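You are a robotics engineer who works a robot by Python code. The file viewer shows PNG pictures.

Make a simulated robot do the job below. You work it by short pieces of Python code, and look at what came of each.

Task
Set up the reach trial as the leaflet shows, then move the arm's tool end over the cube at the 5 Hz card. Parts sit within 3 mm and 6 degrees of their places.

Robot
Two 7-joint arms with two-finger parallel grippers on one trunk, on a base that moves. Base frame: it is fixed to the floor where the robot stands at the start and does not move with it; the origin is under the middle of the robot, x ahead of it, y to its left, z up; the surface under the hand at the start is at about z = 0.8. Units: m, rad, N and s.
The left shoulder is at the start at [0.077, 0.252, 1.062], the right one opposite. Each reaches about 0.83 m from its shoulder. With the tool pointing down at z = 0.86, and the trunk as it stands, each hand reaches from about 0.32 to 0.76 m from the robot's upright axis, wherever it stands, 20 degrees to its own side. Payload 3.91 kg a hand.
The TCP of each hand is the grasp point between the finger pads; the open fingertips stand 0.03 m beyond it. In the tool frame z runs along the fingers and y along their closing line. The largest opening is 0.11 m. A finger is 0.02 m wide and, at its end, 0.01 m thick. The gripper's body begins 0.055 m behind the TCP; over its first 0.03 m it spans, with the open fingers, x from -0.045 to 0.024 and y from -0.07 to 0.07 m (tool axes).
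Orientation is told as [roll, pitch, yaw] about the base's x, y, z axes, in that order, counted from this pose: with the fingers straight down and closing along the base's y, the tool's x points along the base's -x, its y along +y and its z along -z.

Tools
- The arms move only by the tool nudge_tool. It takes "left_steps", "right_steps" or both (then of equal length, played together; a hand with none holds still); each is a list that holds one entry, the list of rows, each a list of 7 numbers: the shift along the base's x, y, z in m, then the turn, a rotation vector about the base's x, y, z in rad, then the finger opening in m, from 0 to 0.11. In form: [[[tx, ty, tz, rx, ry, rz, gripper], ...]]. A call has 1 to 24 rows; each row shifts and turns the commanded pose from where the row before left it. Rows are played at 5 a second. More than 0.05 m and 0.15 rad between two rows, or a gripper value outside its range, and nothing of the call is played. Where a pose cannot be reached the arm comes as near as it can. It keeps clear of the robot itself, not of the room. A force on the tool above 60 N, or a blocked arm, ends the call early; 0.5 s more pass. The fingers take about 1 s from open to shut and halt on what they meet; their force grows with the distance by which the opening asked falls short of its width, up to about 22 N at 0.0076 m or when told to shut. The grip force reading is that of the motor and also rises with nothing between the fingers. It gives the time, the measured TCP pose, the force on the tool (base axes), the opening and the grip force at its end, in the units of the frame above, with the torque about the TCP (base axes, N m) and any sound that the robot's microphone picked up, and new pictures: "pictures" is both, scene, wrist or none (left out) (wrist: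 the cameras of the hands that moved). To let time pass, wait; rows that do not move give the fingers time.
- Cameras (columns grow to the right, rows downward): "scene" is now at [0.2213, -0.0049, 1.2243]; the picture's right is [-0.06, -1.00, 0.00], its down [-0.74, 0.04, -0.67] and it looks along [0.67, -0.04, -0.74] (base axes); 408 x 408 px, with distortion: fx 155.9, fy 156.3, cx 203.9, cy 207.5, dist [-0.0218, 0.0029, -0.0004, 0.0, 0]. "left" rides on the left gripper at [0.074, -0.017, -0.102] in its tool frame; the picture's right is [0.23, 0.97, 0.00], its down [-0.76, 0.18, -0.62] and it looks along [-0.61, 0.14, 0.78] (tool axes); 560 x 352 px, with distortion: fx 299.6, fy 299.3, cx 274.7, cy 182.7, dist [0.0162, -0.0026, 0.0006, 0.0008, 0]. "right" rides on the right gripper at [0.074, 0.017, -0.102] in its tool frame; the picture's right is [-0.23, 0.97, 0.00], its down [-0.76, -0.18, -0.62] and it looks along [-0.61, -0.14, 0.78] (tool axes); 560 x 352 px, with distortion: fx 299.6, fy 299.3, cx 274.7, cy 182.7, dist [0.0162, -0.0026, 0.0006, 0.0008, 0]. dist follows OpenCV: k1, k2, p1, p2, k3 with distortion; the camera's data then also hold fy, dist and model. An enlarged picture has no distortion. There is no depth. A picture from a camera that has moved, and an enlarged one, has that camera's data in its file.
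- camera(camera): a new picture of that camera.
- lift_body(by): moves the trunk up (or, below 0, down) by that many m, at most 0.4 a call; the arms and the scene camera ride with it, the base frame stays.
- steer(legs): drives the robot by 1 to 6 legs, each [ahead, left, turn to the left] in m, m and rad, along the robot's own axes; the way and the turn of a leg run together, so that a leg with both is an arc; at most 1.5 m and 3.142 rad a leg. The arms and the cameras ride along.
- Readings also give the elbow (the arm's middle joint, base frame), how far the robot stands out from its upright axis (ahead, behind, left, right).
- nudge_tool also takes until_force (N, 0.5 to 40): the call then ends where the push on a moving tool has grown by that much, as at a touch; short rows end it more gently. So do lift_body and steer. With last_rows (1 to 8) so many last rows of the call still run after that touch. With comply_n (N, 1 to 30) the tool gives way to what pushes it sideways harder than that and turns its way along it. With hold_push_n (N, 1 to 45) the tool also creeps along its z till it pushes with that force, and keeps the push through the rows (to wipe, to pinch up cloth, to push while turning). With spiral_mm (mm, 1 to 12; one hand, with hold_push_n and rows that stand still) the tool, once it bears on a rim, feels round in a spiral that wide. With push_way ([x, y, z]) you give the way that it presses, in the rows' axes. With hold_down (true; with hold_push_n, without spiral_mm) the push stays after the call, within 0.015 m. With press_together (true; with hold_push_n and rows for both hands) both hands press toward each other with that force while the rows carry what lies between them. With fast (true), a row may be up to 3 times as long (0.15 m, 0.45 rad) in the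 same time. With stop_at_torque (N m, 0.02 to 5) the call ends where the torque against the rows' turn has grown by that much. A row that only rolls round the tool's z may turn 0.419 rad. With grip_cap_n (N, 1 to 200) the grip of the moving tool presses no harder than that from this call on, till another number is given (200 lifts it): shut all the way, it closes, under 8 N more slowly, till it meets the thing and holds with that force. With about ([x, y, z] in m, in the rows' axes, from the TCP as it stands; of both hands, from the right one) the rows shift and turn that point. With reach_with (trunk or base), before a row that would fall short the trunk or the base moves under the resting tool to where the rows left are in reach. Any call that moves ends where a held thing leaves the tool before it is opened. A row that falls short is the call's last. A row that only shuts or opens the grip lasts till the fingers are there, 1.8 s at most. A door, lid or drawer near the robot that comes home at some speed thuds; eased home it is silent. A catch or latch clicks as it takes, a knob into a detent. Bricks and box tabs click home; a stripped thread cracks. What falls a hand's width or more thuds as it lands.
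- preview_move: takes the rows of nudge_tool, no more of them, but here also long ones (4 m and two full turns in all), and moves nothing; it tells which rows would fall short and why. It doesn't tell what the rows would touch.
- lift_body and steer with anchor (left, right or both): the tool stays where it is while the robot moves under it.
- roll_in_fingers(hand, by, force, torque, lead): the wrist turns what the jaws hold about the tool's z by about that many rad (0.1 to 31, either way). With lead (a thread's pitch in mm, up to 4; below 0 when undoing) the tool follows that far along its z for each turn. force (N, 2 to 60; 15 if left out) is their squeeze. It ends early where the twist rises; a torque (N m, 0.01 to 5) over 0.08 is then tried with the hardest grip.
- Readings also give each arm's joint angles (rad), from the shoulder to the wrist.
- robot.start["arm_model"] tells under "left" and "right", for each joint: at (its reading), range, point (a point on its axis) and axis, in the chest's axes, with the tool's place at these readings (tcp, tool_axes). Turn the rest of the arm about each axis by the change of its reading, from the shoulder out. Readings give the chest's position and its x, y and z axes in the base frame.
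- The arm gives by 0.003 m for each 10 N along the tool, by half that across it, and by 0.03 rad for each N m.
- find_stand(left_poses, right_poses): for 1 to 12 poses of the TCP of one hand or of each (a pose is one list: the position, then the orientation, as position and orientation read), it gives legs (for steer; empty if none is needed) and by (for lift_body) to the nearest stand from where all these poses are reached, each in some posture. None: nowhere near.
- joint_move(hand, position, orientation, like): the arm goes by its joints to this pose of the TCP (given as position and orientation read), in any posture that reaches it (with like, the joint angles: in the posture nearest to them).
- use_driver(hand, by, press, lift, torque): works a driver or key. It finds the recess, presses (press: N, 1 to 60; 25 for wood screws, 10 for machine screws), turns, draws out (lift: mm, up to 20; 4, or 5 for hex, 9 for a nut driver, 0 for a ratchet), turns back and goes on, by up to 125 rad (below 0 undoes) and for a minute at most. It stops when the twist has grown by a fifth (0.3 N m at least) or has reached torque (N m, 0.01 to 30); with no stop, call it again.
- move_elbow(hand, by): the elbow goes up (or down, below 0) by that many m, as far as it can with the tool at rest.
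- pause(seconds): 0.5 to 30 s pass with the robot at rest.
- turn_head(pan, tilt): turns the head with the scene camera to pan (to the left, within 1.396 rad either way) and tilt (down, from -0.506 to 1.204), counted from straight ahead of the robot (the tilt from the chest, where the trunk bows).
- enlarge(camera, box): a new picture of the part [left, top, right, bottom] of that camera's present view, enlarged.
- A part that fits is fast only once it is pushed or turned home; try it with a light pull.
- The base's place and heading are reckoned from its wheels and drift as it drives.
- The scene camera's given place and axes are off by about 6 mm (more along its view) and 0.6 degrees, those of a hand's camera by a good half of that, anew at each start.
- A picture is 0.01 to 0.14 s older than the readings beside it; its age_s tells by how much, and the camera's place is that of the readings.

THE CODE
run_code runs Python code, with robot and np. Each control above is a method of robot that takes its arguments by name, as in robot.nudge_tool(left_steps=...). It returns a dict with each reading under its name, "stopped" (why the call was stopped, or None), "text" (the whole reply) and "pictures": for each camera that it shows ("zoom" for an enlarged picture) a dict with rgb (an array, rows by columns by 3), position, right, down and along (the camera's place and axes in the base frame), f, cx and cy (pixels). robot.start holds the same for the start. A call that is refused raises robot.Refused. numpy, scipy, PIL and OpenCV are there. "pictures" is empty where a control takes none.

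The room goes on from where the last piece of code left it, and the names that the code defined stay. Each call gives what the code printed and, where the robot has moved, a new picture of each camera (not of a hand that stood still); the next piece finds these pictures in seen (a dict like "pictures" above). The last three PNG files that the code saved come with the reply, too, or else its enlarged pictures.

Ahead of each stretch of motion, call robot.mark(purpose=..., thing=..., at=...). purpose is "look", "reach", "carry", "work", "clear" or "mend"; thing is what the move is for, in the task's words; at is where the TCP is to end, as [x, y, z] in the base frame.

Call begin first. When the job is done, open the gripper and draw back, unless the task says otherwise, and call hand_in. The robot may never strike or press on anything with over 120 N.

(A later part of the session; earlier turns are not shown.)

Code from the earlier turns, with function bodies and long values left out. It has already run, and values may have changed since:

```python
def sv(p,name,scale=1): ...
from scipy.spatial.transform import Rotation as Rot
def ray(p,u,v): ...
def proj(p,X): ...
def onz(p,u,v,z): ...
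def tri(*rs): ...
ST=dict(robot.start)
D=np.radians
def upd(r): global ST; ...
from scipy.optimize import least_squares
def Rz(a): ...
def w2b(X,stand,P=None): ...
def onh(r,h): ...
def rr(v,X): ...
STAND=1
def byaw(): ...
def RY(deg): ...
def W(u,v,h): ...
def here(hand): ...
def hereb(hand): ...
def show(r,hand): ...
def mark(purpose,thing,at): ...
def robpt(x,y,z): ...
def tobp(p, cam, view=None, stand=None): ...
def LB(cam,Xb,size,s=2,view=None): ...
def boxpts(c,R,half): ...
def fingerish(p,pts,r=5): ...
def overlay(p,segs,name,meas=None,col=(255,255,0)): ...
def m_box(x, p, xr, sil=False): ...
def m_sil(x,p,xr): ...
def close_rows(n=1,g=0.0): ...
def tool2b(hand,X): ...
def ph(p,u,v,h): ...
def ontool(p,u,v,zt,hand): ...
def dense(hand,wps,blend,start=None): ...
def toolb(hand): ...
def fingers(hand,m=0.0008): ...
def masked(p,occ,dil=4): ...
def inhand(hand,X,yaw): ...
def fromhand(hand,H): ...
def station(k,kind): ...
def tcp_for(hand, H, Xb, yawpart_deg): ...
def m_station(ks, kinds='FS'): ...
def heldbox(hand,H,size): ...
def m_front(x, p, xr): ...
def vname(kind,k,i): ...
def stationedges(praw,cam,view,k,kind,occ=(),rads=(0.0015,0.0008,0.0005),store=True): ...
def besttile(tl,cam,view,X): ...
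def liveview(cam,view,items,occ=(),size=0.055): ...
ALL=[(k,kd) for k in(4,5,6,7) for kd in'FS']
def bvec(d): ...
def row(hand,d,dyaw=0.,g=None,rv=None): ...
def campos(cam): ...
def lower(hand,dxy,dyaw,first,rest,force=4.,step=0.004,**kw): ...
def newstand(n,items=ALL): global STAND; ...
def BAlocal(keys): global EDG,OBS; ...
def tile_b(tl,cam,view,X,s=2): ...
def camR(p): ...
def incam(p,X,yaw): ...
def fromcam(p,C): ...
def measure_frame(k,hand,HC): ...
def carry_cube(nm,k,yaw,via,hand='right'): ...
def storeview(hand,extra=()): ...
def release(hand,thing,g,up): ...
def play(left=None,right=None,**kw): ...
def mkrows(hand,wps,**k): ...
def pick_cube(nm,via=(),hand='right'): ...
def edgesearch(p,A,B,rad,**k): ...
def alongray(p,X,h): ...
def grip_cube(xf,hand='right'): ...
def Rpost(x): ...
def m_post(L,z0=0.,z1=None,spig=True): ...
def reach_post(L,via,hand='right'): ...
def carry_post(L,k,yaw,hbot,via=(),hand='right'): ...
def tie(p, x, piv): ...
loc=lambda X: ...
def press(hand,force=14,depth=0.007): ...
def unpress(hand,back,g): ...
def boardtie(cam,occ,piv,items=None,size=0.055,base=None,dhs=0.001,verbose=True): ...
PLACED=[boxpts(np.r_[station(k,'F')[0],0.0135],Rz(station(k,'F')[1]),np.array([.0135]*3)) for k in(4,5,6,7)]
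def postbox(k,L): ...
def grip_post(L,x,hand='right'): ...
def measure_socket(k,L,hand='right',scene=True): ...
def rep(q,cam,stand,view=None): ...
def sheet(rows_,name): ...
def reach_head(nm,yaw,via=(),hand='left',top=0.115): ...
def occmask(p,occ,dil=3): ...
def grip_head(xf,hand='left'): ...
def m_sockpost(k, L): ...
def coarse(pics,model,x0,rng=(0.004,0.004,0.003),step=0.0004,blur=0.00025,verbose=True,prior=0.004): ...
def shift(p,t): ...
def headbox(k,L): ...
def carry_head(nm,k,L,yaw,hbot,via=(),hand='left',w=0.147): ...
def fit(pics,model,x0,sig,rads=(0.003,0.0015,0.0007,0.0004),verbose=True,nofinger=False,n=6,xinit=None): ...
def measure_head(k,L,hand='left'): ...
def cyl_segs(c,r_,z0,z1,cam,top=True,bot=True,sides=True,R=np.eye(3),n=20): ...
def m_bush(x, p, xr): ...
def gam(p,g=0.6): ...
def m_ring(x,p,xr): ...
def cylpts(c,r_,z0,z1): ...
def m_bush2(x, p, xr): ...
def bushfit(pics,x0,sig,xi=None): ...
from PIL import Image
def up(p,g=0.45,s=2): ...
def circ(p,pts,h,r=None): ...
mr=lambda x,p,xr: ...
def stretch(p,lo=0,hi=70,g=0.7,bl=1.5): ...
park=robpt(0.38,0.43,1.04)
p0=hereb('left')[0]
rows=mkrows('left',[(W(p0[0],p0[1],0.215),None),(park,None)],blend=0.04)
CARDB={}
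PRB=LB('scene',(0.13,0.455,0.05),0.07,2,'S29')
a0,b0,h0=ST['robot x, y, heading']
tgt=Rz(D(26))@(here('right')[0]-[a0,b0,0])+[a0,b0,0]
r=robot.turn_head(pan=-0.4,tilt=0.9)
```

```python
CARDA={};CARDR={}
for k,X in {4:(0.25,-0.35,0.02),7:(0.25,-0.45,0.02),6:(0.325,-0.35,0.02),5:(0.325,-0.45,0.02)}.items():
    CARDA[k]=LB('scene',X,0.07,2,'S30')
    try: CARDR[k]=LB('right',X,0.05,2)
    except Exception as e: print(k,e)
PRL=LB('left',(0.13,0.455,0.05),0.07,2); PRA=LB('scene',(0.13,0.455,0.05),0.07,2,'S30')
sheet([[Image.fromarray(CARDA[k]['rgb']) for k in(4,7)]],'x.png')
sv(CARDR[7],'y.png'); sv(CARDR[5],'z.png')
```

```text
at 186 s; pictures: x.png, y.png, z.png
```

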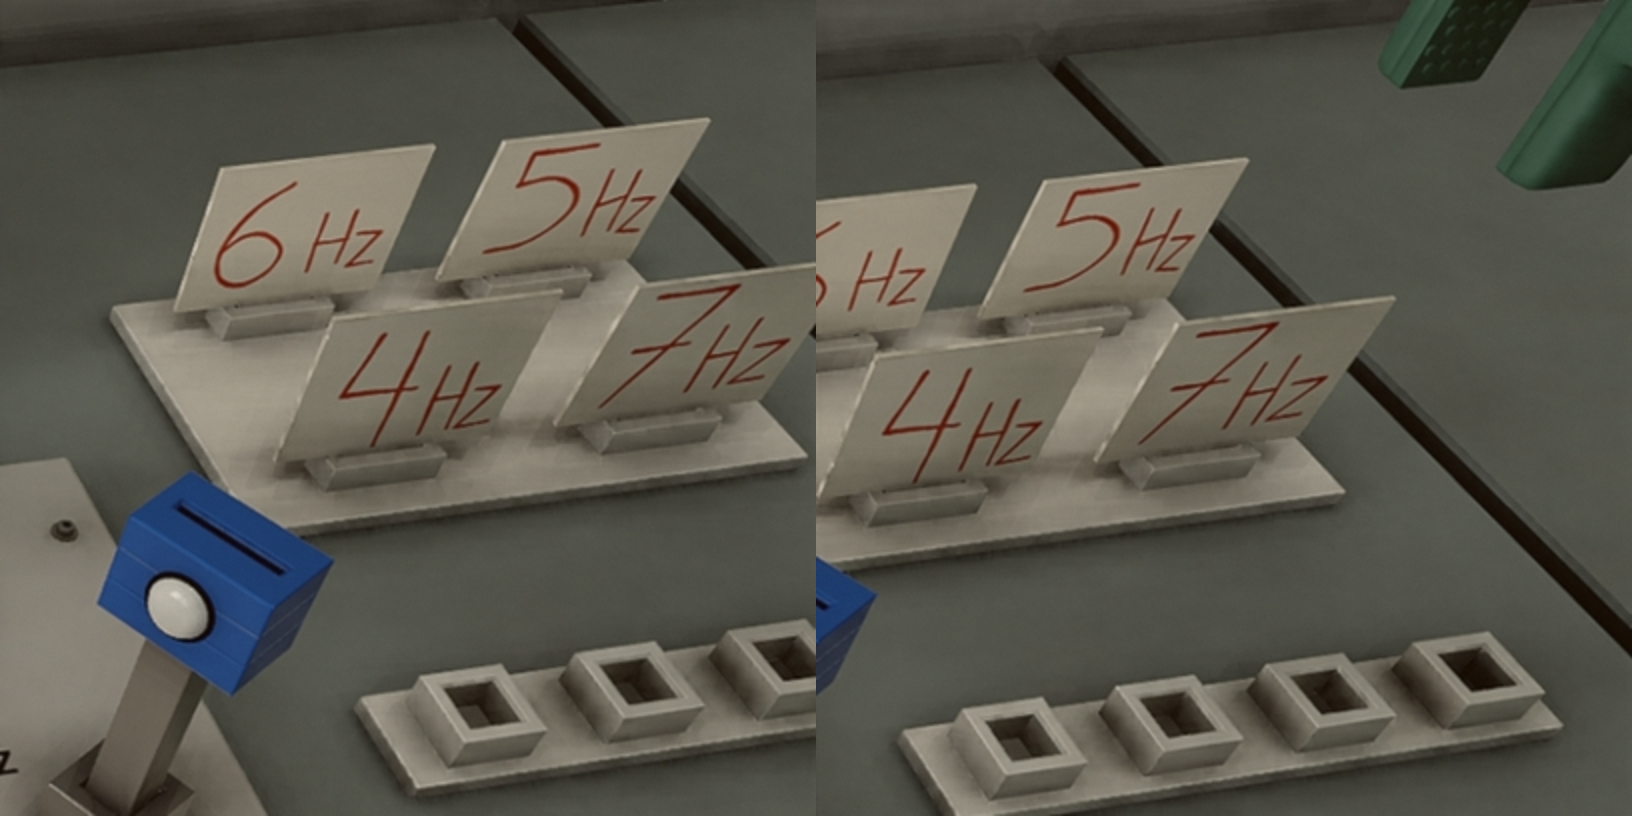

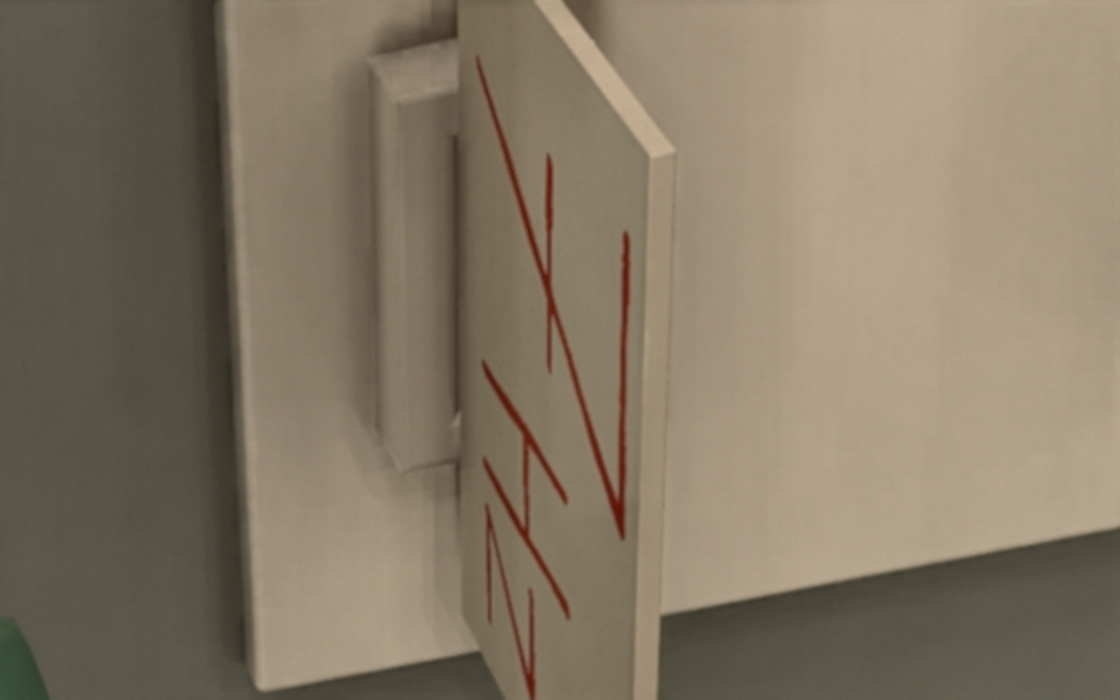

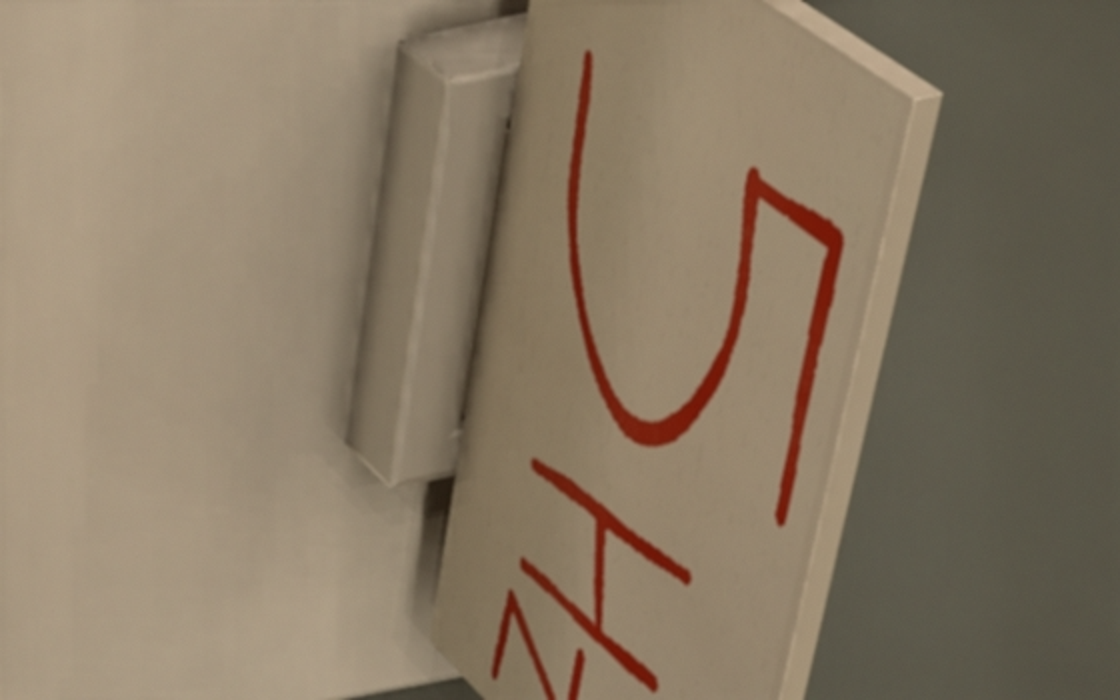

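```python
obs={4:[(CARDA[4],[(332,320),(562,293),(280,463),(490,432)]),(CARDB[4],[(329,303),(629,336),(225,441),(505,470)])],
6:[(CARDA[4],[(222,168),(435,147),(178,311),(378,288)]),(CARDB[4],[(254,114),(524,141),(165,254),(415,278)])],
5:[(CARDA[4],[(504,141),(709,120),(440,280),(636,258)]),(CARDB[7],[(245,113),(522,141),(126,246),(374,272)]),(CARDR[5],[(913,98),None,None,(433,645)])],
7:[(CARDA[7],[(365,323),(579,298),(283,462),(481,436)]),(CARDB[7],[(358,308),(666,341),(217,436),(490,466)]),(CARDR[7],[(651,157),None,None,(461,615)])]}
for k,o in obs.items():
    for i in range(4):
        X,e=tri(*[ray(p,*pts[i]) for p,pts in o if pts[i] is not None]); print(k,['TL','TR','BL','BR'][i],np.round(X,4),np.round(np.array(e)*1e3,1))
def cardcorners(x,Wc,Hc):
    R=Rz(x[3]); return np.array([[x[0],x[1],x[2]]+R@np.array([-0.001,s*Wc/2,z]) for z in(Hc,0) for s in(1,-1)])
def resf(z):
    Wc,Hc,hb,yaw=z[:4]; r=[]
    for j,(k,o) in enumerate(obs.items()):
        C=cardcorners([z[4+2*j],z[5+2*j],hb,yaw],Wc,Hc)
        for p,pts in o:
            for i in range(4):
                if pts[i] is not None:
                    d=(C[i]-p['position'])@p['along']; r+=list((proj(p,C[i])-pts[i])*d/p['f']*1e3)
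    return np.array(r)
s=least_squares(resf,[0.07,0.05,0.0,0, .25,-.35,.325,-.35,.325,-.45,.25,-.45],x_scale=0.001); print(np.round(s.x,4),np.round(np.std(s.fun),2)); CZ=s.x
```

```text
4 TL [ 0.2478 -0.3135  0.0579] [0.2 0.2]
4 TR [ 0.2422 -0.3844  0.0627] [0.1 0.1]
4 BL [ 0.2308 -0.303   0.0173] [0. 0.]
4 BR [ 0.2588 -0.4027 -0.0092] [0.2 0.2]
6 TL [ 0.3233 -0.3101  0.0622] [0.4 0.4]
6 TR [ 0.313  -0.3772  0.0691] [0.1 0.1]
6 BL [ 0.3215 -0.3111  0.0068] [0.1 0.1]
6 BR [ 0.3109 -0.3776  0.0161] [0.6 0.6]
5 TL [ 0.3261 -0.4139  0.0583] [0.4 0.5 0.3]
5 TR [ 0.3128 -0.4762  0.0677] [0. 0.]
5 BL [ 0.314  -0.404   0.0129] [0.1 0.1]
5 BR [ 0.327 -0.491  0.002] [1.9 2.  0.2]
7 TL [ 0.2447 -0.4137  0.059 ] [0.8 0.8 0.1]
7 TR [ 0.2361 -0.4783  0.0665] [0.1 0.1]
7 BL [ 0.234  -0.4024  0.0143] [0. 0.]
7 BR [ 0.246  -0.4891  0.0027] [0.4 1.1 1. ]
[ 0.0758  0.0555  0.003   0.005   0.2474 -0.3517  0.3281 -0.3517  0.3269
 -0.4516  0.2463 -0.4515] 0.81
at 186 s; pictures: none, as the robot has not moved
```

```python
CARD={4:CZ[4:6],6:CZ[6:8],5:CZ[8:10],7:CZ[10:12]}
CW,CH,CT,CB=0.076,0.056,0.002,0.003
def cardbox(k): return boxpts(np.r_[CARD[k],CB+CH/2],np.eye(3),np.array([CT,CW,CH])/2+0.001)
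ims=[]
for k in(7,5):
    pr=LB('right',np.r_[CARD[k],0.03],0.075,2)
    oc=[cardbox(j) for j in CARD if CARD[j][0]<CARD[k][0]-0.01]
    pics=[masked(pr,fingers('right')),masked(CARDA[k],oc),masked(CARDB[k],oc)]
    x=fit(pics,m_box,[*CARD[k],CB,0.005,CT,CW,CH],[.003,.003,.003,.03,.001,.003,.003],rads=(0.0012,0.0007,0.0004))
    ims.append([overlay(p,m_box(x,p,x),None,m).resize((int(p['rgb'].shape[1]*560/p['rgb'].shape[0]),560)) for p,m in zip(pics[:2],fit.meas)])
sheet(ims,'x.png')
def rpyb(yaw): return [0,0,float(D(yaw)+byaw())]
for k in(4,5,6,7):
    print(k,robot.find_stand(right_poses=[list(map(float,W(*CARD[k],h)))+rpyb(-90) for h in(0.065,0.2)])['text'][:200])
```

```text
fit [ 0.2459 -0.4514  0.0022 -0.0052  0.002   0.0748  0.0564] n 94 med|r| mm 0.124 inl 70
fit [ 0.3272 -0.4516  0.0019  0.0003  0.0021  0.076   0.0559] n 82 med|r| mm 0.152 inl 56
4 legs: []
by: 0.0
5 legs: [[0.15, 0.0, 0.0]]
by: 0.0
6 legs: [[0.075, -0.075, 0.0]]
by: 0.0
7 legs: [[0.075, 0.0, 0.0]]
by: 0.0
at 186 s; pictures: scene, x.png
```

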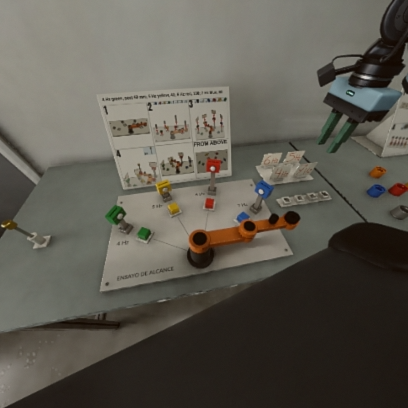

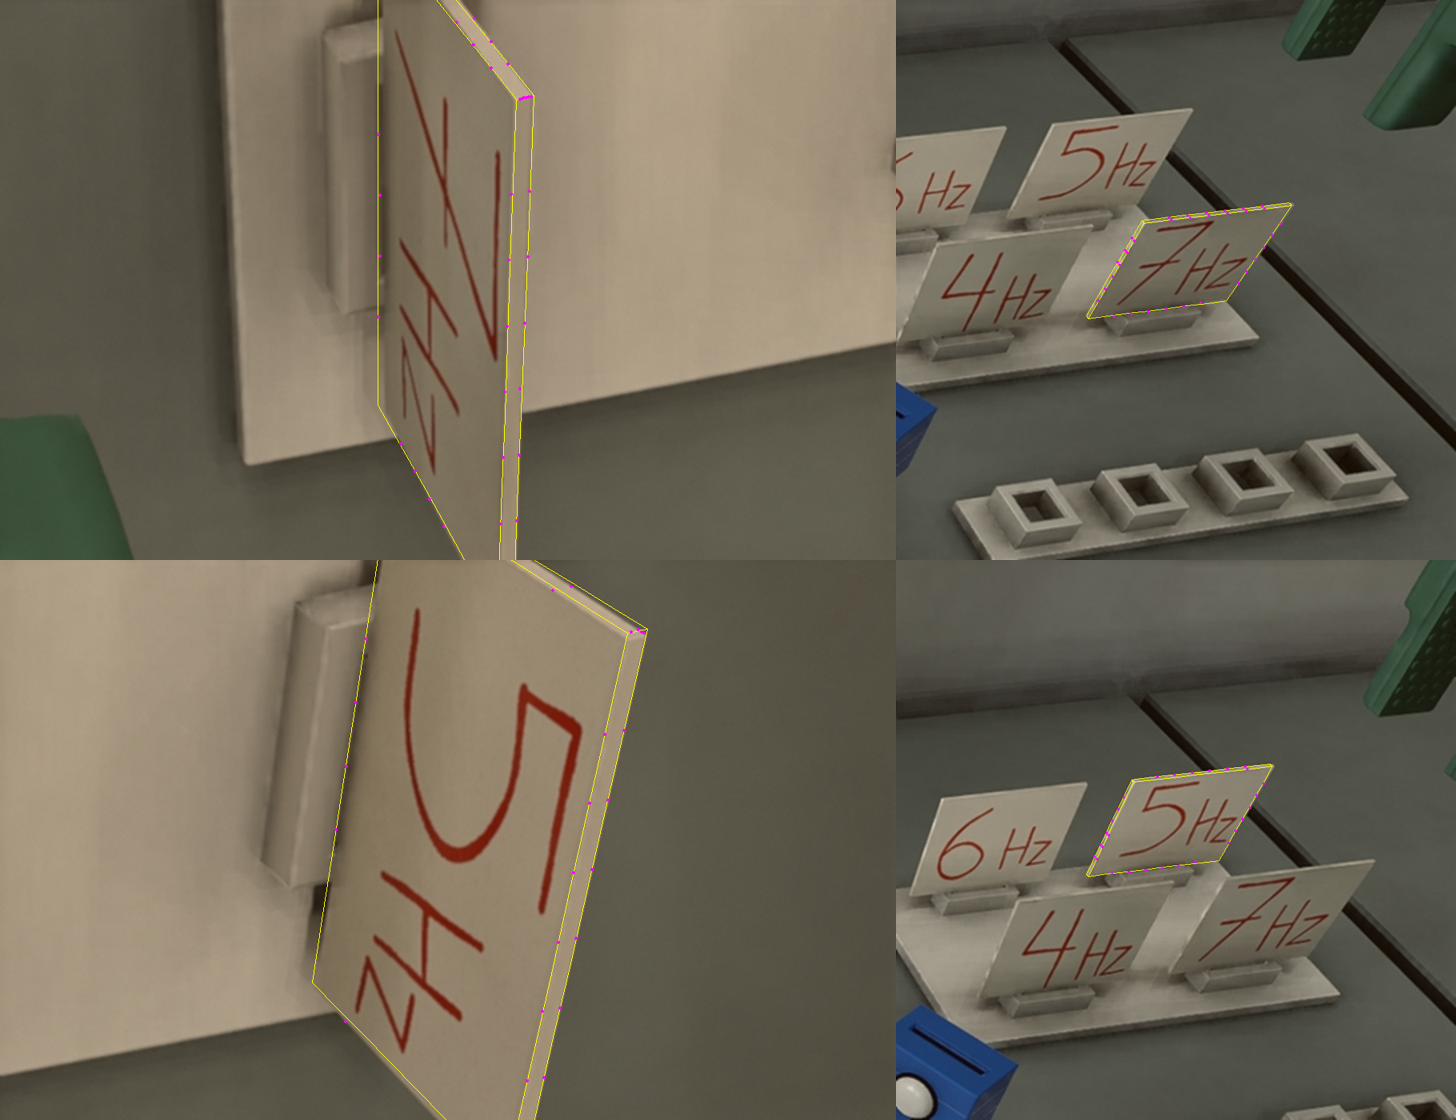

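```python
def prev(hand,wps):
    p,R=here(hand); rows=[]
    for q,Q in wps:
        rows.append([float(x) for x in np.r_[q-p,Rot.from_matrix(Q@R.T).as_rotvec(),0.03]]); p,R=q,Q
    return robot.preview_move(**{hand+'_steps':[rows]})['text']
for k in(4,5,6,7):
    print(k,prev('right',[(W(*CARD[k],0.16),RY(-90)),(W(*CARD[k],0.065),RY(-90)),(W(*CARD[k],0.15),RY(-90))]))
print(ST['text'] if 'text' in ST else ST)
```

```text
4 every row is in reach
5 every row is in reach
6 every row is in reach
7 every row is in reach
time: 186.0
left_position: [0.5976, 0.6224, 1.039]
left_orientation: [-0.002, -0.002, -1.421]
left_wrist_force: [0.0, -0.6, -0.5]
left_wrist_torque: [-0.03, -0.01, -0.01]
left_grip_width: 0.0446
left_grip_force: 0.1
left_joint angles: [2.388, 1.424, -1.306, 2.018, 1.847, -2.016, -0.679]
left_elbow: [0.3777, 0.7856, 1.09]
right_position: [0.5622, -0.2601, 1.0389]
right_orientation: [-0.005, -0.004, -1.871]
right_wrist_force: [0.0, -0.9, -0.3]
right_wrist_torque: [0.0, -0.01, 0.02]
right_grip_width: 0.03
right_grip_force: 0.1
right_joint angles: [2.527, 1.363, -1.51, 1.866, -1.353, 1.977, -0.801]
right_elbow: [0.3014, -0.3574, 1.1019]
trunk travel left (down, up): [-0.325, 0.189]
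robot x, y, heading: [0.1826, 0.2229, -0.084]
stands out: [0.481, 0.311, 0.645, 0.637]
chest position: [0.2389, 0.2185, 1.0727]
chest axes: [[0.8431, -0.0685, -0.5334], [0.0809, 0.9967, 0.0], [0.5317, -0.0432, 0.8459]]
head pan, tilt: [-0.398, 0.902]
at 186 s; pictures: scene
```

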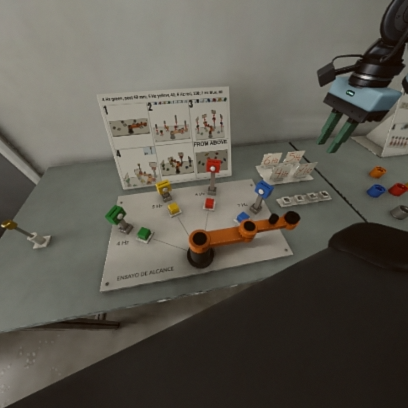

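```python
for d in(0.01,0.02,0.04):
    c=CARD[5]+d*np.array([0.83,-0.55]); print(d,prev('right',[(W(*c,0.16),RY(-90)),(W(*c,0.065),RY(-90)),(W(*c,0.15),RY(-90))])[:400])
LP={4:0.060,5:0.040,6:0.100,7:0.080}
for k in(4,5,6,7):
    c,a=station(k,'S'); y=np.degrees(a)-90
    print(k,np.round(c,4),round(y,2),prev('right',[(W(*CARD[k],0.065),RY(-90)),(W(*CARD[k],0.17),RY(-90)),(W(*c,0.24),RY(y)),(W(*c,LP[k]+0.03+0.064),RY(y))])[:300])
```

```text
0.01 every row is in reach
0.02 every row is in reach
0.04 right hand would fall short: row 1, 2, 3 (row 1: the arm is stretched; short by 0.013 m and 0.0 rad; no clear posture reaches the last pose from here; it does with the base 0.1 m ahead and 0.0 to the left; it does with the tool turned by [-0.157, -0.506, 0.0] rad about the base axes; with reach_with the robot looks for a place from which the rows are in reach)
4 [0.1174 0.2038] -29.96 every row is in reach
5 [0.2211 0.0803] -70.03 every row is in reach
6 [ 0.221  -0.0805] -110.01 every row is in reach
7 [ 0.1176 -0.2037] -150.0 every row is in reach
at 186 s; pictures: scene
```

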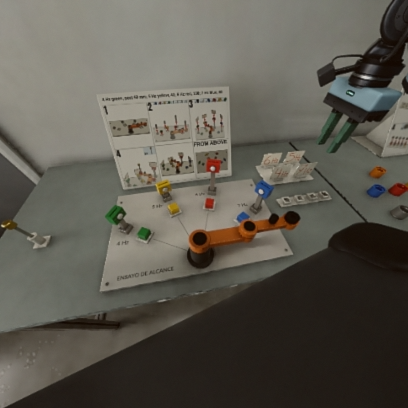

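```python
CTOP=0.0585
mark('reach','4 Hz card',W(*CARD[4],CTOP+0.008))
rows=mkrows('right',[(W(CARD[4][0]-0.01,CARD[4][1],0.15),RY(-90),0.02),(W(*CARD[4],CTOP+0.030+0.012),RY(-90),0.02)],blend=0.05); print(len(rows))
r=play(right=rows); show(r,'right')
z=LB('right',np.r_[CARD[4],0.05],0.06,2); sv(gam(z,0.8),'x.png')
```

```text
6
   [right] rows 6 moved-commanded (board, mm) [-1.1  2.3 -1.2]
right t=187.7 b=[ 0.2463 -0.3495  0.0993] yaw=-90.26 rp=[-0.06  0.11] F=[0.1, -0.1, 0.3] T=[0.01, 0.03, 0.0] w=0.0202 gf=0.0 elbow=[-0.027  -0.4892  0.2668] q=[2.25, 1.201, -1.616, 1.543, -1.527, 1.639, -1.007] stopped=None
   > right joints allow a turn about the tool's z of: [4.014, -1.92]
at 188 s; pictures: scene, right, x.png
```

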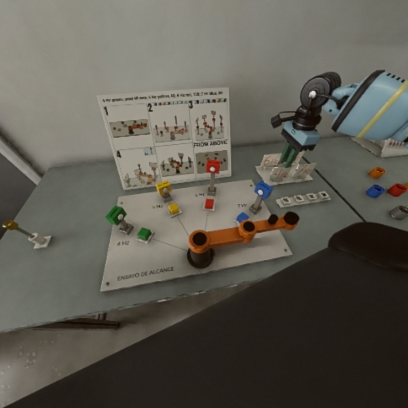

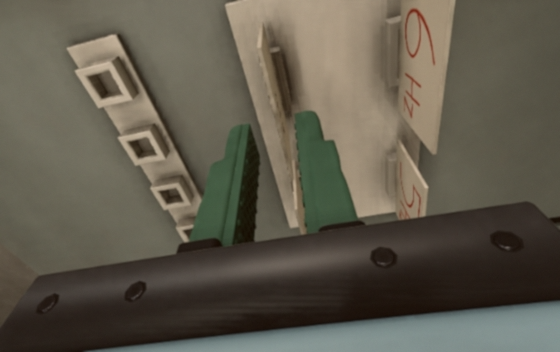

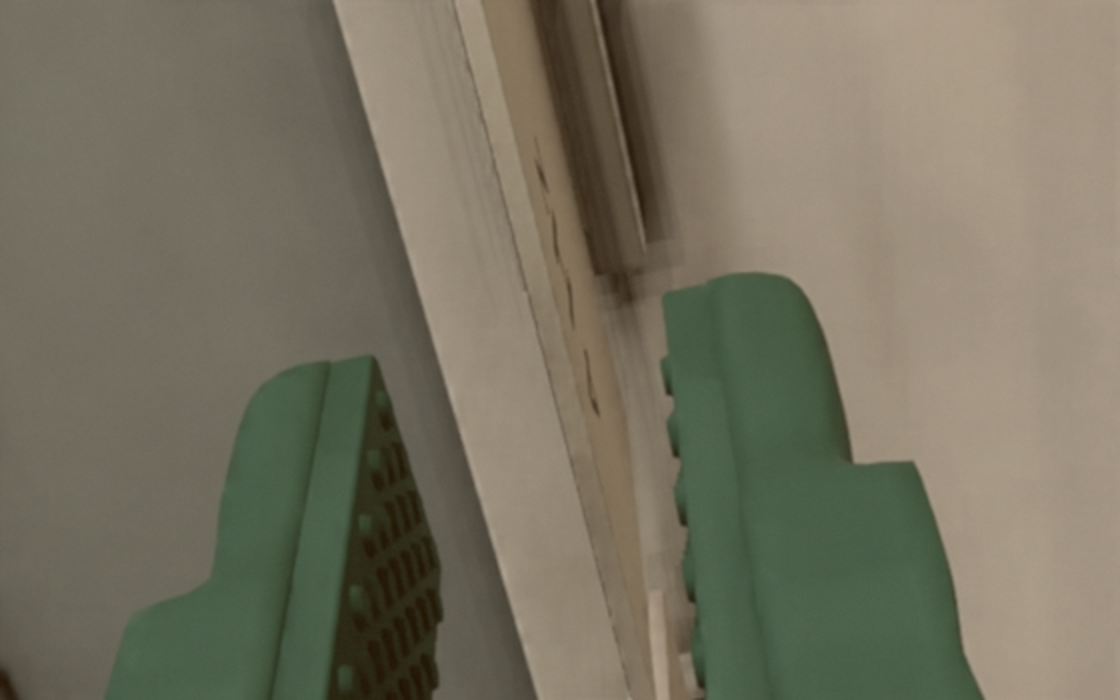

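```python
P,R=toolb('right')
htip=P[2]-0.030
A1=onz(z,372,356,htip); A2=onz(z,664,294,htip); print('tip corners',A1,A2,'mid',(A1+A2)/2,'gap',np.linalg.norm(A1-A2),'tool',P, 'cam in tool',(z['position']-P)@R)
zc=LB('right',np.r_[CARD[4][0],CARD[4][1]+0.015,0.04],0.11,2); zs=LB('scene',np.r_[CARD[4],0.04],0.06,2)
x0=[*CARD[4],0.002,0.0,CT,CW,CH]
pm=masked(zc,fingers('right'))
x=coarse([pm],m_box,x0,rng=(0.003,0.003,0.0))
x=fit([pm],m_box,x,[.003,.003,1e-4,.02,1e-4,1e-4,1e-4],rads=(0.0008,0.0005,0.0004),n=10)
overlay(gam(pm,0.8),m_box(x,pm,x),'x.png',fit.meas[0])
ps=masked(zs,fingers('right'))
xs=coarse([ps],m_box,x0,rng=(0.0,0.004,0.004))
xs=fit([ps],m_box,xs,[1e-4,.003,.003,1e-3,1e-4,1e-4,1e-4],rads=(0.0008,0.0005),n=10)
fs=[]
for V in fingers('right',0)[0:4:2]:
    fs+=[(V[i],V[j]) for i in range(8) for j in range(i) if bin(i^j).count('1')==1]
overlay(gam(ps,0.8),m_box(xs,ps,xs)+fs,'y.png',fit.meas[0])
```

```text
tip corners [ 0.2353 -0.3409  0.0693] [ 0.2576 -0.3409  0.0693] mid [ 0.2465 -0.3409  0.0693] gap 0.02225396329331274 tool [ 0.2463 -0.3495  0.0993] cam in tool [ 0.072   0.0162 -0.1004]
   coarse [-0.2  2.2  0. ] score 0.532 median 0.370 n 62
fit [ 0.2473 -0.3496  0.002  -0.0007  0.002   0.076   0.056 ] n 74 med|r| mm 0.144 inl 61
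   coarse [0.  0.8 1.2] score 0.550 median 0.297 n 48
fit [ 0.2474 -0.3508  0.0034  0.      0.002   0.076   0.056 ] n 45 med|r| mm 0.125 inl 38
at 188 s; pictures: x.png, y.png
```

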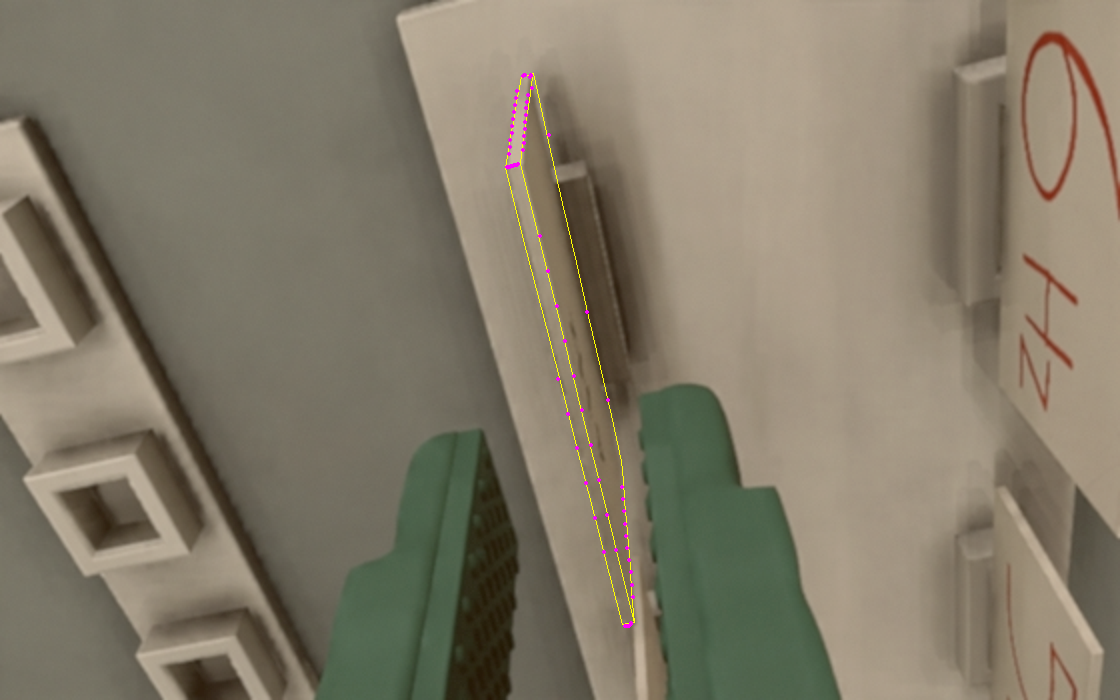

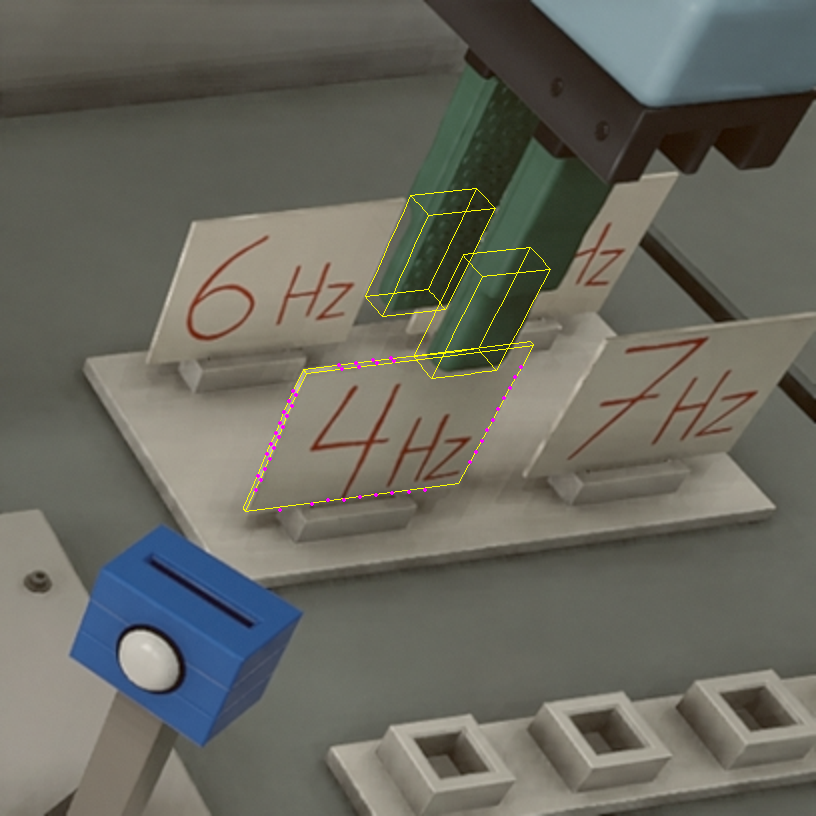

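```python
MIDR=incam(z,np.array([0.2465,-0.3495,0.0693]),0.0)   # middle of the finger tips in the right camera's frame
def cardview(k,x0=None,name='x.png'):
    zc=LB('right',np.r_[CARD[k][0],CARD[k][1]+0.015,0.04],0.11,2); pm=masked(zc,fingers('right'))
    return zc,pm
r=lower('right',(0.0008,-0.0007),0,0.015,0.018,force=3,step=0.009)
def tipmid():
    b=tobp(robot.camera(camera='right')['pictures']['right'],'right'); return b
zc=LB('right',np.r_[CARD[4][0],CARD[4][1]+0.015,0.04],0.09,2); pm=masked(zc,fingers('right'))
print(z.keys())
x=coarse([pm],m_box,x0,rng=(0.003,0.003,0.002))
x=fit([pm],m_box,x,[.003,.003,.002,.02,1e-4,1e-4,1e-4],rads=(0.0008,0.0005,0.0004),n=10)
overlay(gam(pm,0.8),m_box(x,pm,x),'x.png',fit.meas[0])
```

```text
[right] rows 4 moved-commanded (board, mm) [-0.7 -1.4 -1.1]
right t=189.4 b=[ 0.2465 -0.3515  0.0652] yaw=-90.26 rp=[0.   0.11] F=[0.5, -0.1, -0.5] T=[0.01, 0.01, 0.04] w=0.0202 gf=0.0 elbow=[-0.0317 -0.4863  0.2589] q=[2.183, 1.204, -1.628, 1.543, -1.55, 1.562, -1.012] stopped=None
   > right joints allow a turn about the tool's z of: [4.014, -1.92]
   went (mm): camera [  0.6  -2.3 -32.2] tcp [  0.1  -2.1 -34.1]
dict_keys(['position', 'right', 'down', 'along', 'f', 'cx', 'cy', 'age_s', 'rgb', 'raw'])
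   coarse [-1.   1.  -1.2] score 0.603 median 0.370 n 61
fit [ 0.2464 -0.3507  0.0012  0.0012  0.002   0.076   0.056 ] n 69 med|r| mm 0.128 inl 53
at 189 s; pictures: scene, right, x.png
```

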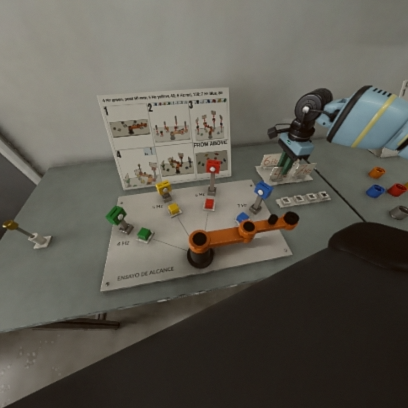

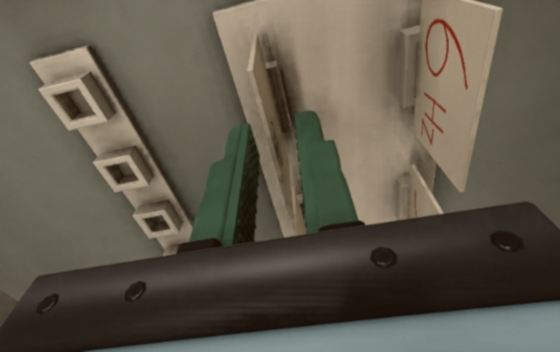

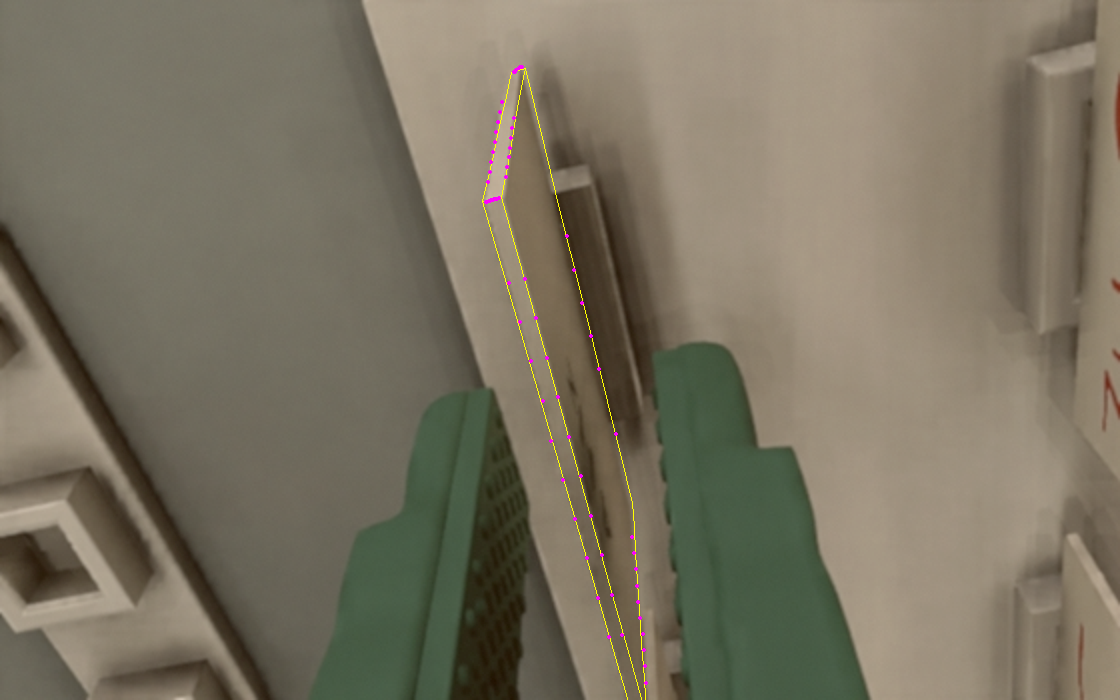

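```python
b=tipmid(); print(np.abs(camR(b)-camR(zc)).max())
M,yw,_=fromcam(zc,MIDR); print('tip middle',np.round(M,4),round(np.degrees(yw),2),'card',np.round(x[:4],4),'du mm',round((x[0]-M[0])*1e3,2))
if abs(x[0]-M[0])<0.0007:
    r=play(right=close_rows(1,0.0)); show(r,'right')
```

```text
0.0
tip middle [ 0.2473 -0.3515  0.0369] -0.03 card [ 0.2464 -0.3507  0.0012  0.0012] du mm -0.86
at 189 s; pictures: none, as the robot has not moved
```

```python
zz=LB('right',M+[0,0.008,0],0.03,2)
P,R=toolb('right')
# tip corners as found in the first picture, carried in the camera frame
C1=incam(z,A1,0); C2=incam(z,A2,0)
a1=fromcam(zz,C1)[0]; a2=fromcam(zz,C2)[0]
im=overlay(gam(zz,0.7),m_box(x,zz,x)+[(a1,a2),(a1,a1+[0,0,0.02]),(a2,a2+[0,0,0.02])],'x.png')
print(a1,a2,(a1+a2)/2)
```

```text
[ 0.2361 -0.3429  0.0369] [ 0.2584 -0.3429  0.037 ] [ 0.2473 -0.3429  0.0369]
at 189 s; pictures: x.png
```

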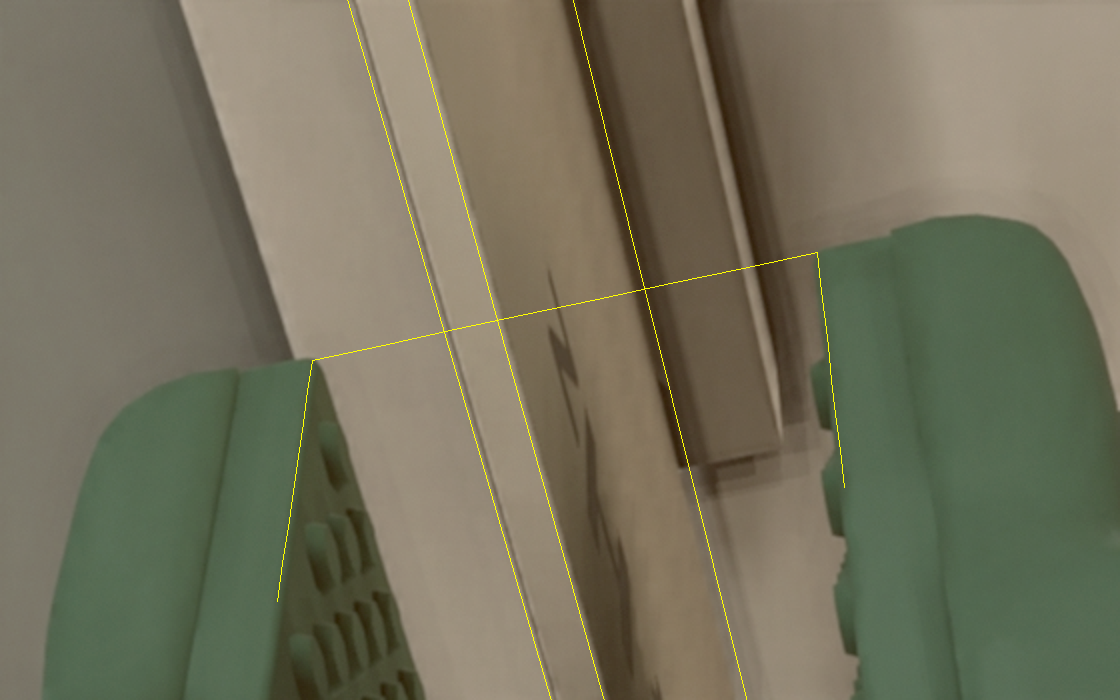

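```python
r=play(right=close_rows(1,0.0)); show(r,'right')
zc=LB('right',np.r_[CARD[4][0],CARD[4][1]+0.015,0.04],0.09,2); sv(gam(zc,0.8),'x.png')
```

```text
[right] rows 1 moved-commanded (board, mm) [ 0.4 -0.9  1.3]
right t=189.9 b=[ 0.2468 -0.3524  0.0665] yaw=-90.26 rp=[-0.29  0.11] F=[-1.9, -0.3, 0.3] T=[0.05, 0.11, 0.01] w=0.0011 gf=22.0 elbow=[-0.0317 -0.4863  0.2589] q=[2.183, 1.203, -1.628, 1.543, -1.548, 1.566, -1.014] stopped=None
   > right joints allow a turn about the tool's z of: [4.014, -1.92]
at 190 s; pictures: scene, right, x.png
```

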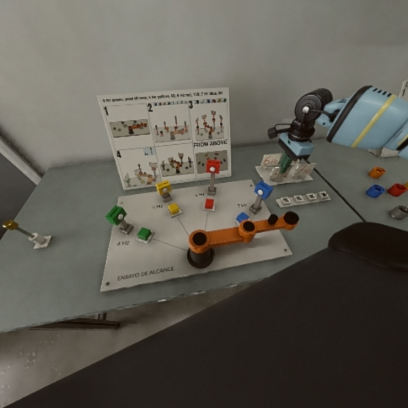

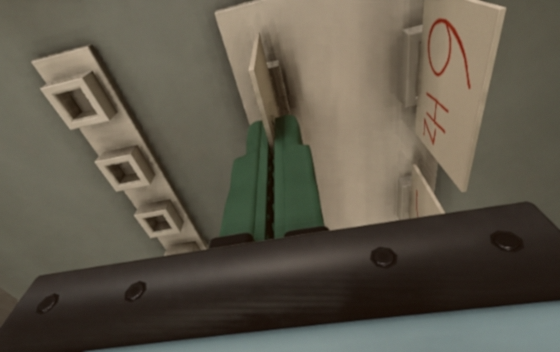

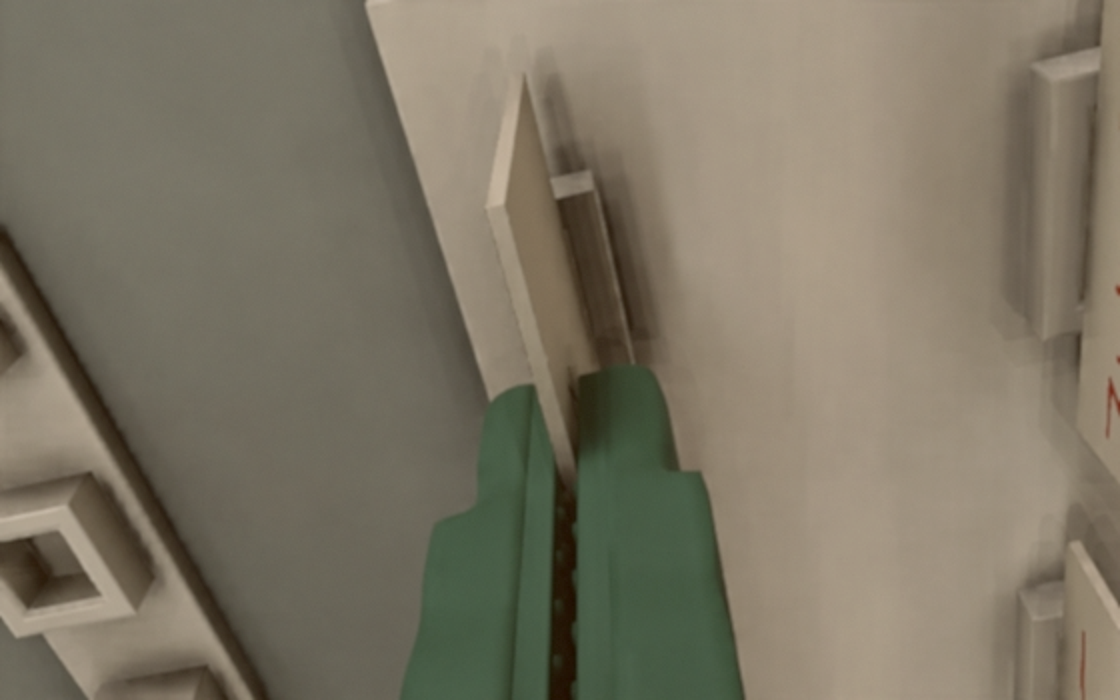

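```python
def cardcarry(k,via,hover=0.093):
    c,a=station(k,'S'); y=np.degrees(a)-90; p0=hereb('right')[0]; top=LP[k]+0.030
    mark('carry','%d Hz card'%k,W(*c,top+0.0645))
    r=play(right=[row('right',(0,0,0.003)),row('right',(0,0,0.005)),row('right',(0,0,0.006))],until_force=8); show(r,'right')
    if r['stopped']: return r
    wps=[(W(p0[0],p0[1],0.16),None)]+[(W(*q[:3]),RY(q[3])) for q in via]+[(W(*c,top+hover+0.025),RY(y)),(W(*c,top+hover),RY(y))]
    rows=mkrows('right',wps,blend=0.04); print(len(rows))
    r=play(right=rows); show(r,'right'); return r
r=cardcarry(4,[(0.22,-0.26,0.235,-82),(0.16,0.02,0.235,-48)])
c,a=station(4,'S')
zr=LB('right',np.r_[c,0.10],0.07,2); zs=LB('scene',np.r_[c,0.12],0.06,2); sv(gam(zr,0.8),'x.png'); sv(gam(zs,0.8),'y.png')
```

```text
[right] rows 3 moved-commanded (board, mm) [0.9 1.4 1.5]
right t=191.0 b=[ 0.2478 -0.351   0.082 ] yaw=-90.20 rp=[0.06 0.  ] F=[-1.0, -0.9, -0.3] T=[0.0, 0.03, 0.03] w=0.0011 gf=22.3 elbow=[-0.0283 -0.4867  0.2622] q=[2.206, 1.201, -1.613, 1.539, -1.545, 1.599, -1.014] stopped=None
   > right joints allow a turn about the tool's z of: [4.014, -1.92]
19
   [right] rows 19 moved-commanded (board, mm) [-0.2 -3.4 -2.7]
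right t=195.1 b=[0.1174 0.2008 0.1813] yaw=-29.75 rp=[ 0.11 -0.29] F=[-0.2, 0.6, 0.6] T=[-0.01, 0.01, 0.02] w=0.0011 gf=21.6 elbow=[ 0.0618 -0.1002  0.3241] q=[2.368, -0.094, -1.506, 1.154, -1.377, 1.703, -1.14] stopped=None
   > right joints allow a turn about the tool's z of: [4.189, -1.745]
at 195 s; pictures: scene, right, x.png, y.png
```

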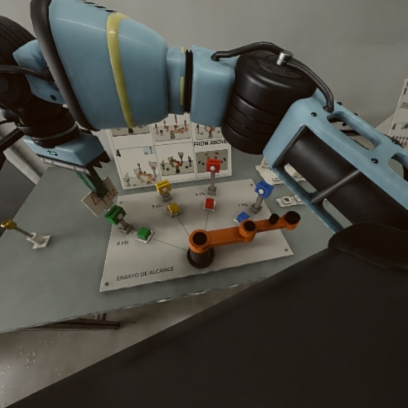

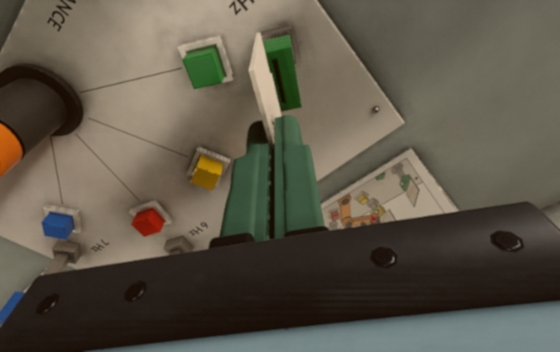

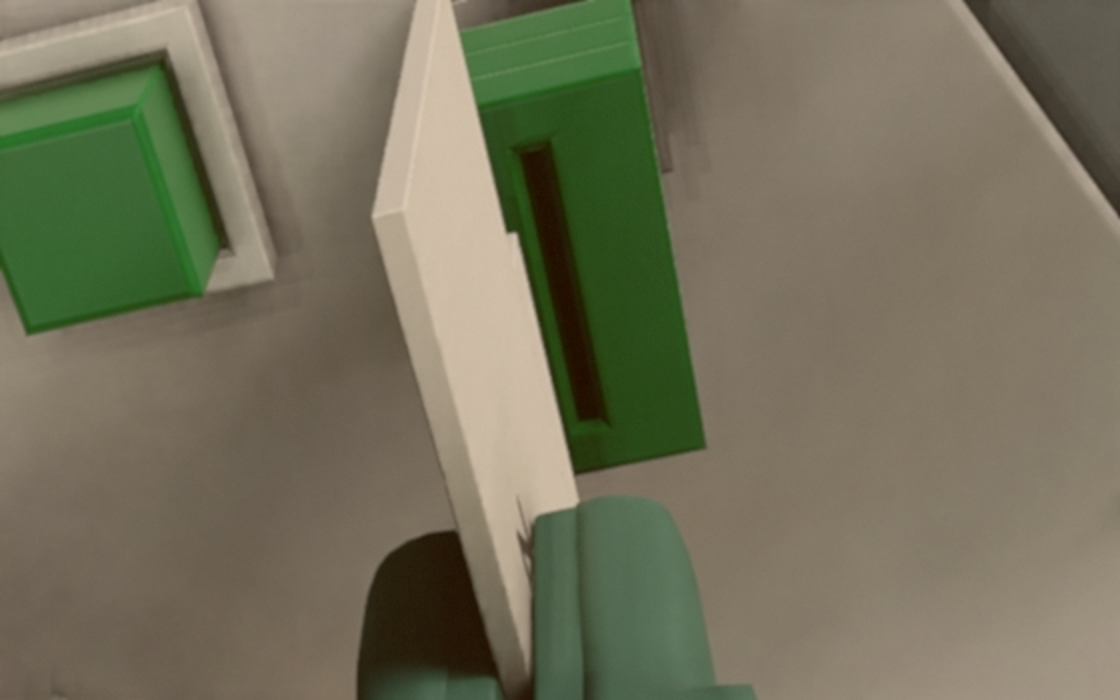

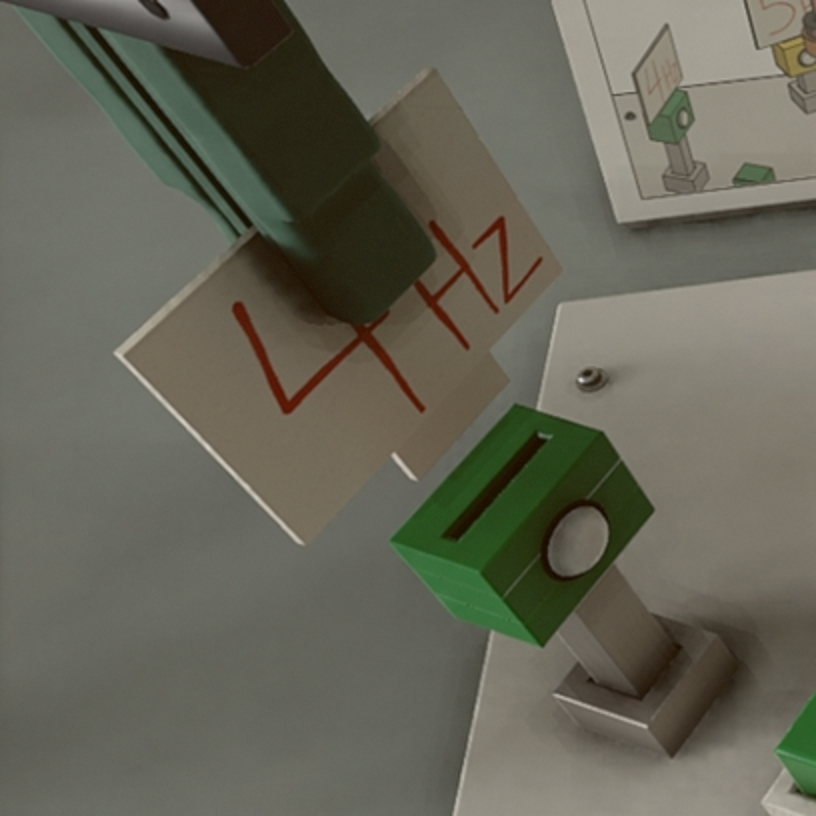

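```python
c,a=station(4,'S'); top=0.090
loc=lambda X:np.round((np.asarray(X)-np.r_[c,top])@Rz(a)*1e3,1)
print('slot inner',[loc(onz(zr,*q,top-0.001)) for q in[(521,152),(549,149),(604,417),(580,421)]])
print('slot outer',[loc(onz(zr,*q,top)) for q in[(510,148),(554,140),(612,428)]])
print('head',[loc(onz(zr,*q,top)) for q in[(640,66),(706,447)]])
print('S slot',[loc(onz(zs,*q,top)) for q in[(441,538),(455,543),(553,436),(539,431)]],'head',[loc(onz(zs,*q,top)) for q in[(392,541),(484,570),(603,430),(517,404)]])
def onplane(p,u,v,X0,n):
    o,d=ray(p,u,v); return o+d*((X0-o)@n)/(d@n)
P,R=toolb('right'); n=Rz(a)[:,0]
print('card',[loc(onplane(zs,*q,P-0.001*n,n)) for q in[(122,354),(436,70),(305,543),(562,270),(396,452),(418,479),(509,379),(491,351)]])
```

```text
slot inner [array([-0.7, 15. , -1. ]), array([ 2. , 14.6, -1. ]), array([  1.8, -14. ,  -1. ]), array([ -0.9, -13.9,  -1. ])]
slot outer [array([-1.6, 15.8,  0. ]), array([ 2.7, 15.6,  0. ]), array([  2.4, -15. ,   0. ])]
head [array([12.2, 20.5,  0. ]), array([ 12. , -19.4,   0. ])]
S slot [array([ 1.8, 15.5, -0. ]), array([-1.8, 15.5, -0. ]), array([ -2.5, -15.3,  -0. ]), array([  1.3, -15.4,  -0. ])] head [array([11.1, 19.6, -0. ]), array([-12.3,  19.1,  -0. ]), array([-11.9, -20.3,  -0. ]), array([ 11.1, -20.1,  -0. ])]
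card [array([-3.6, 38.1, 86.6]), array([ -3.6, -37.6,  86.8]), array([-3.6, 37.7, 30.9]), array([ -3.6, -37.7,  31.3]), array([-3.6, 13.7, 30.1]), array([-3.6, 13.8, 21.2]), array([ -3.6, -14. ,  21.5]), array([ -3.6, -14.3,  30.2])]
at 195 s; pictures: none, as the robot has not moved
```

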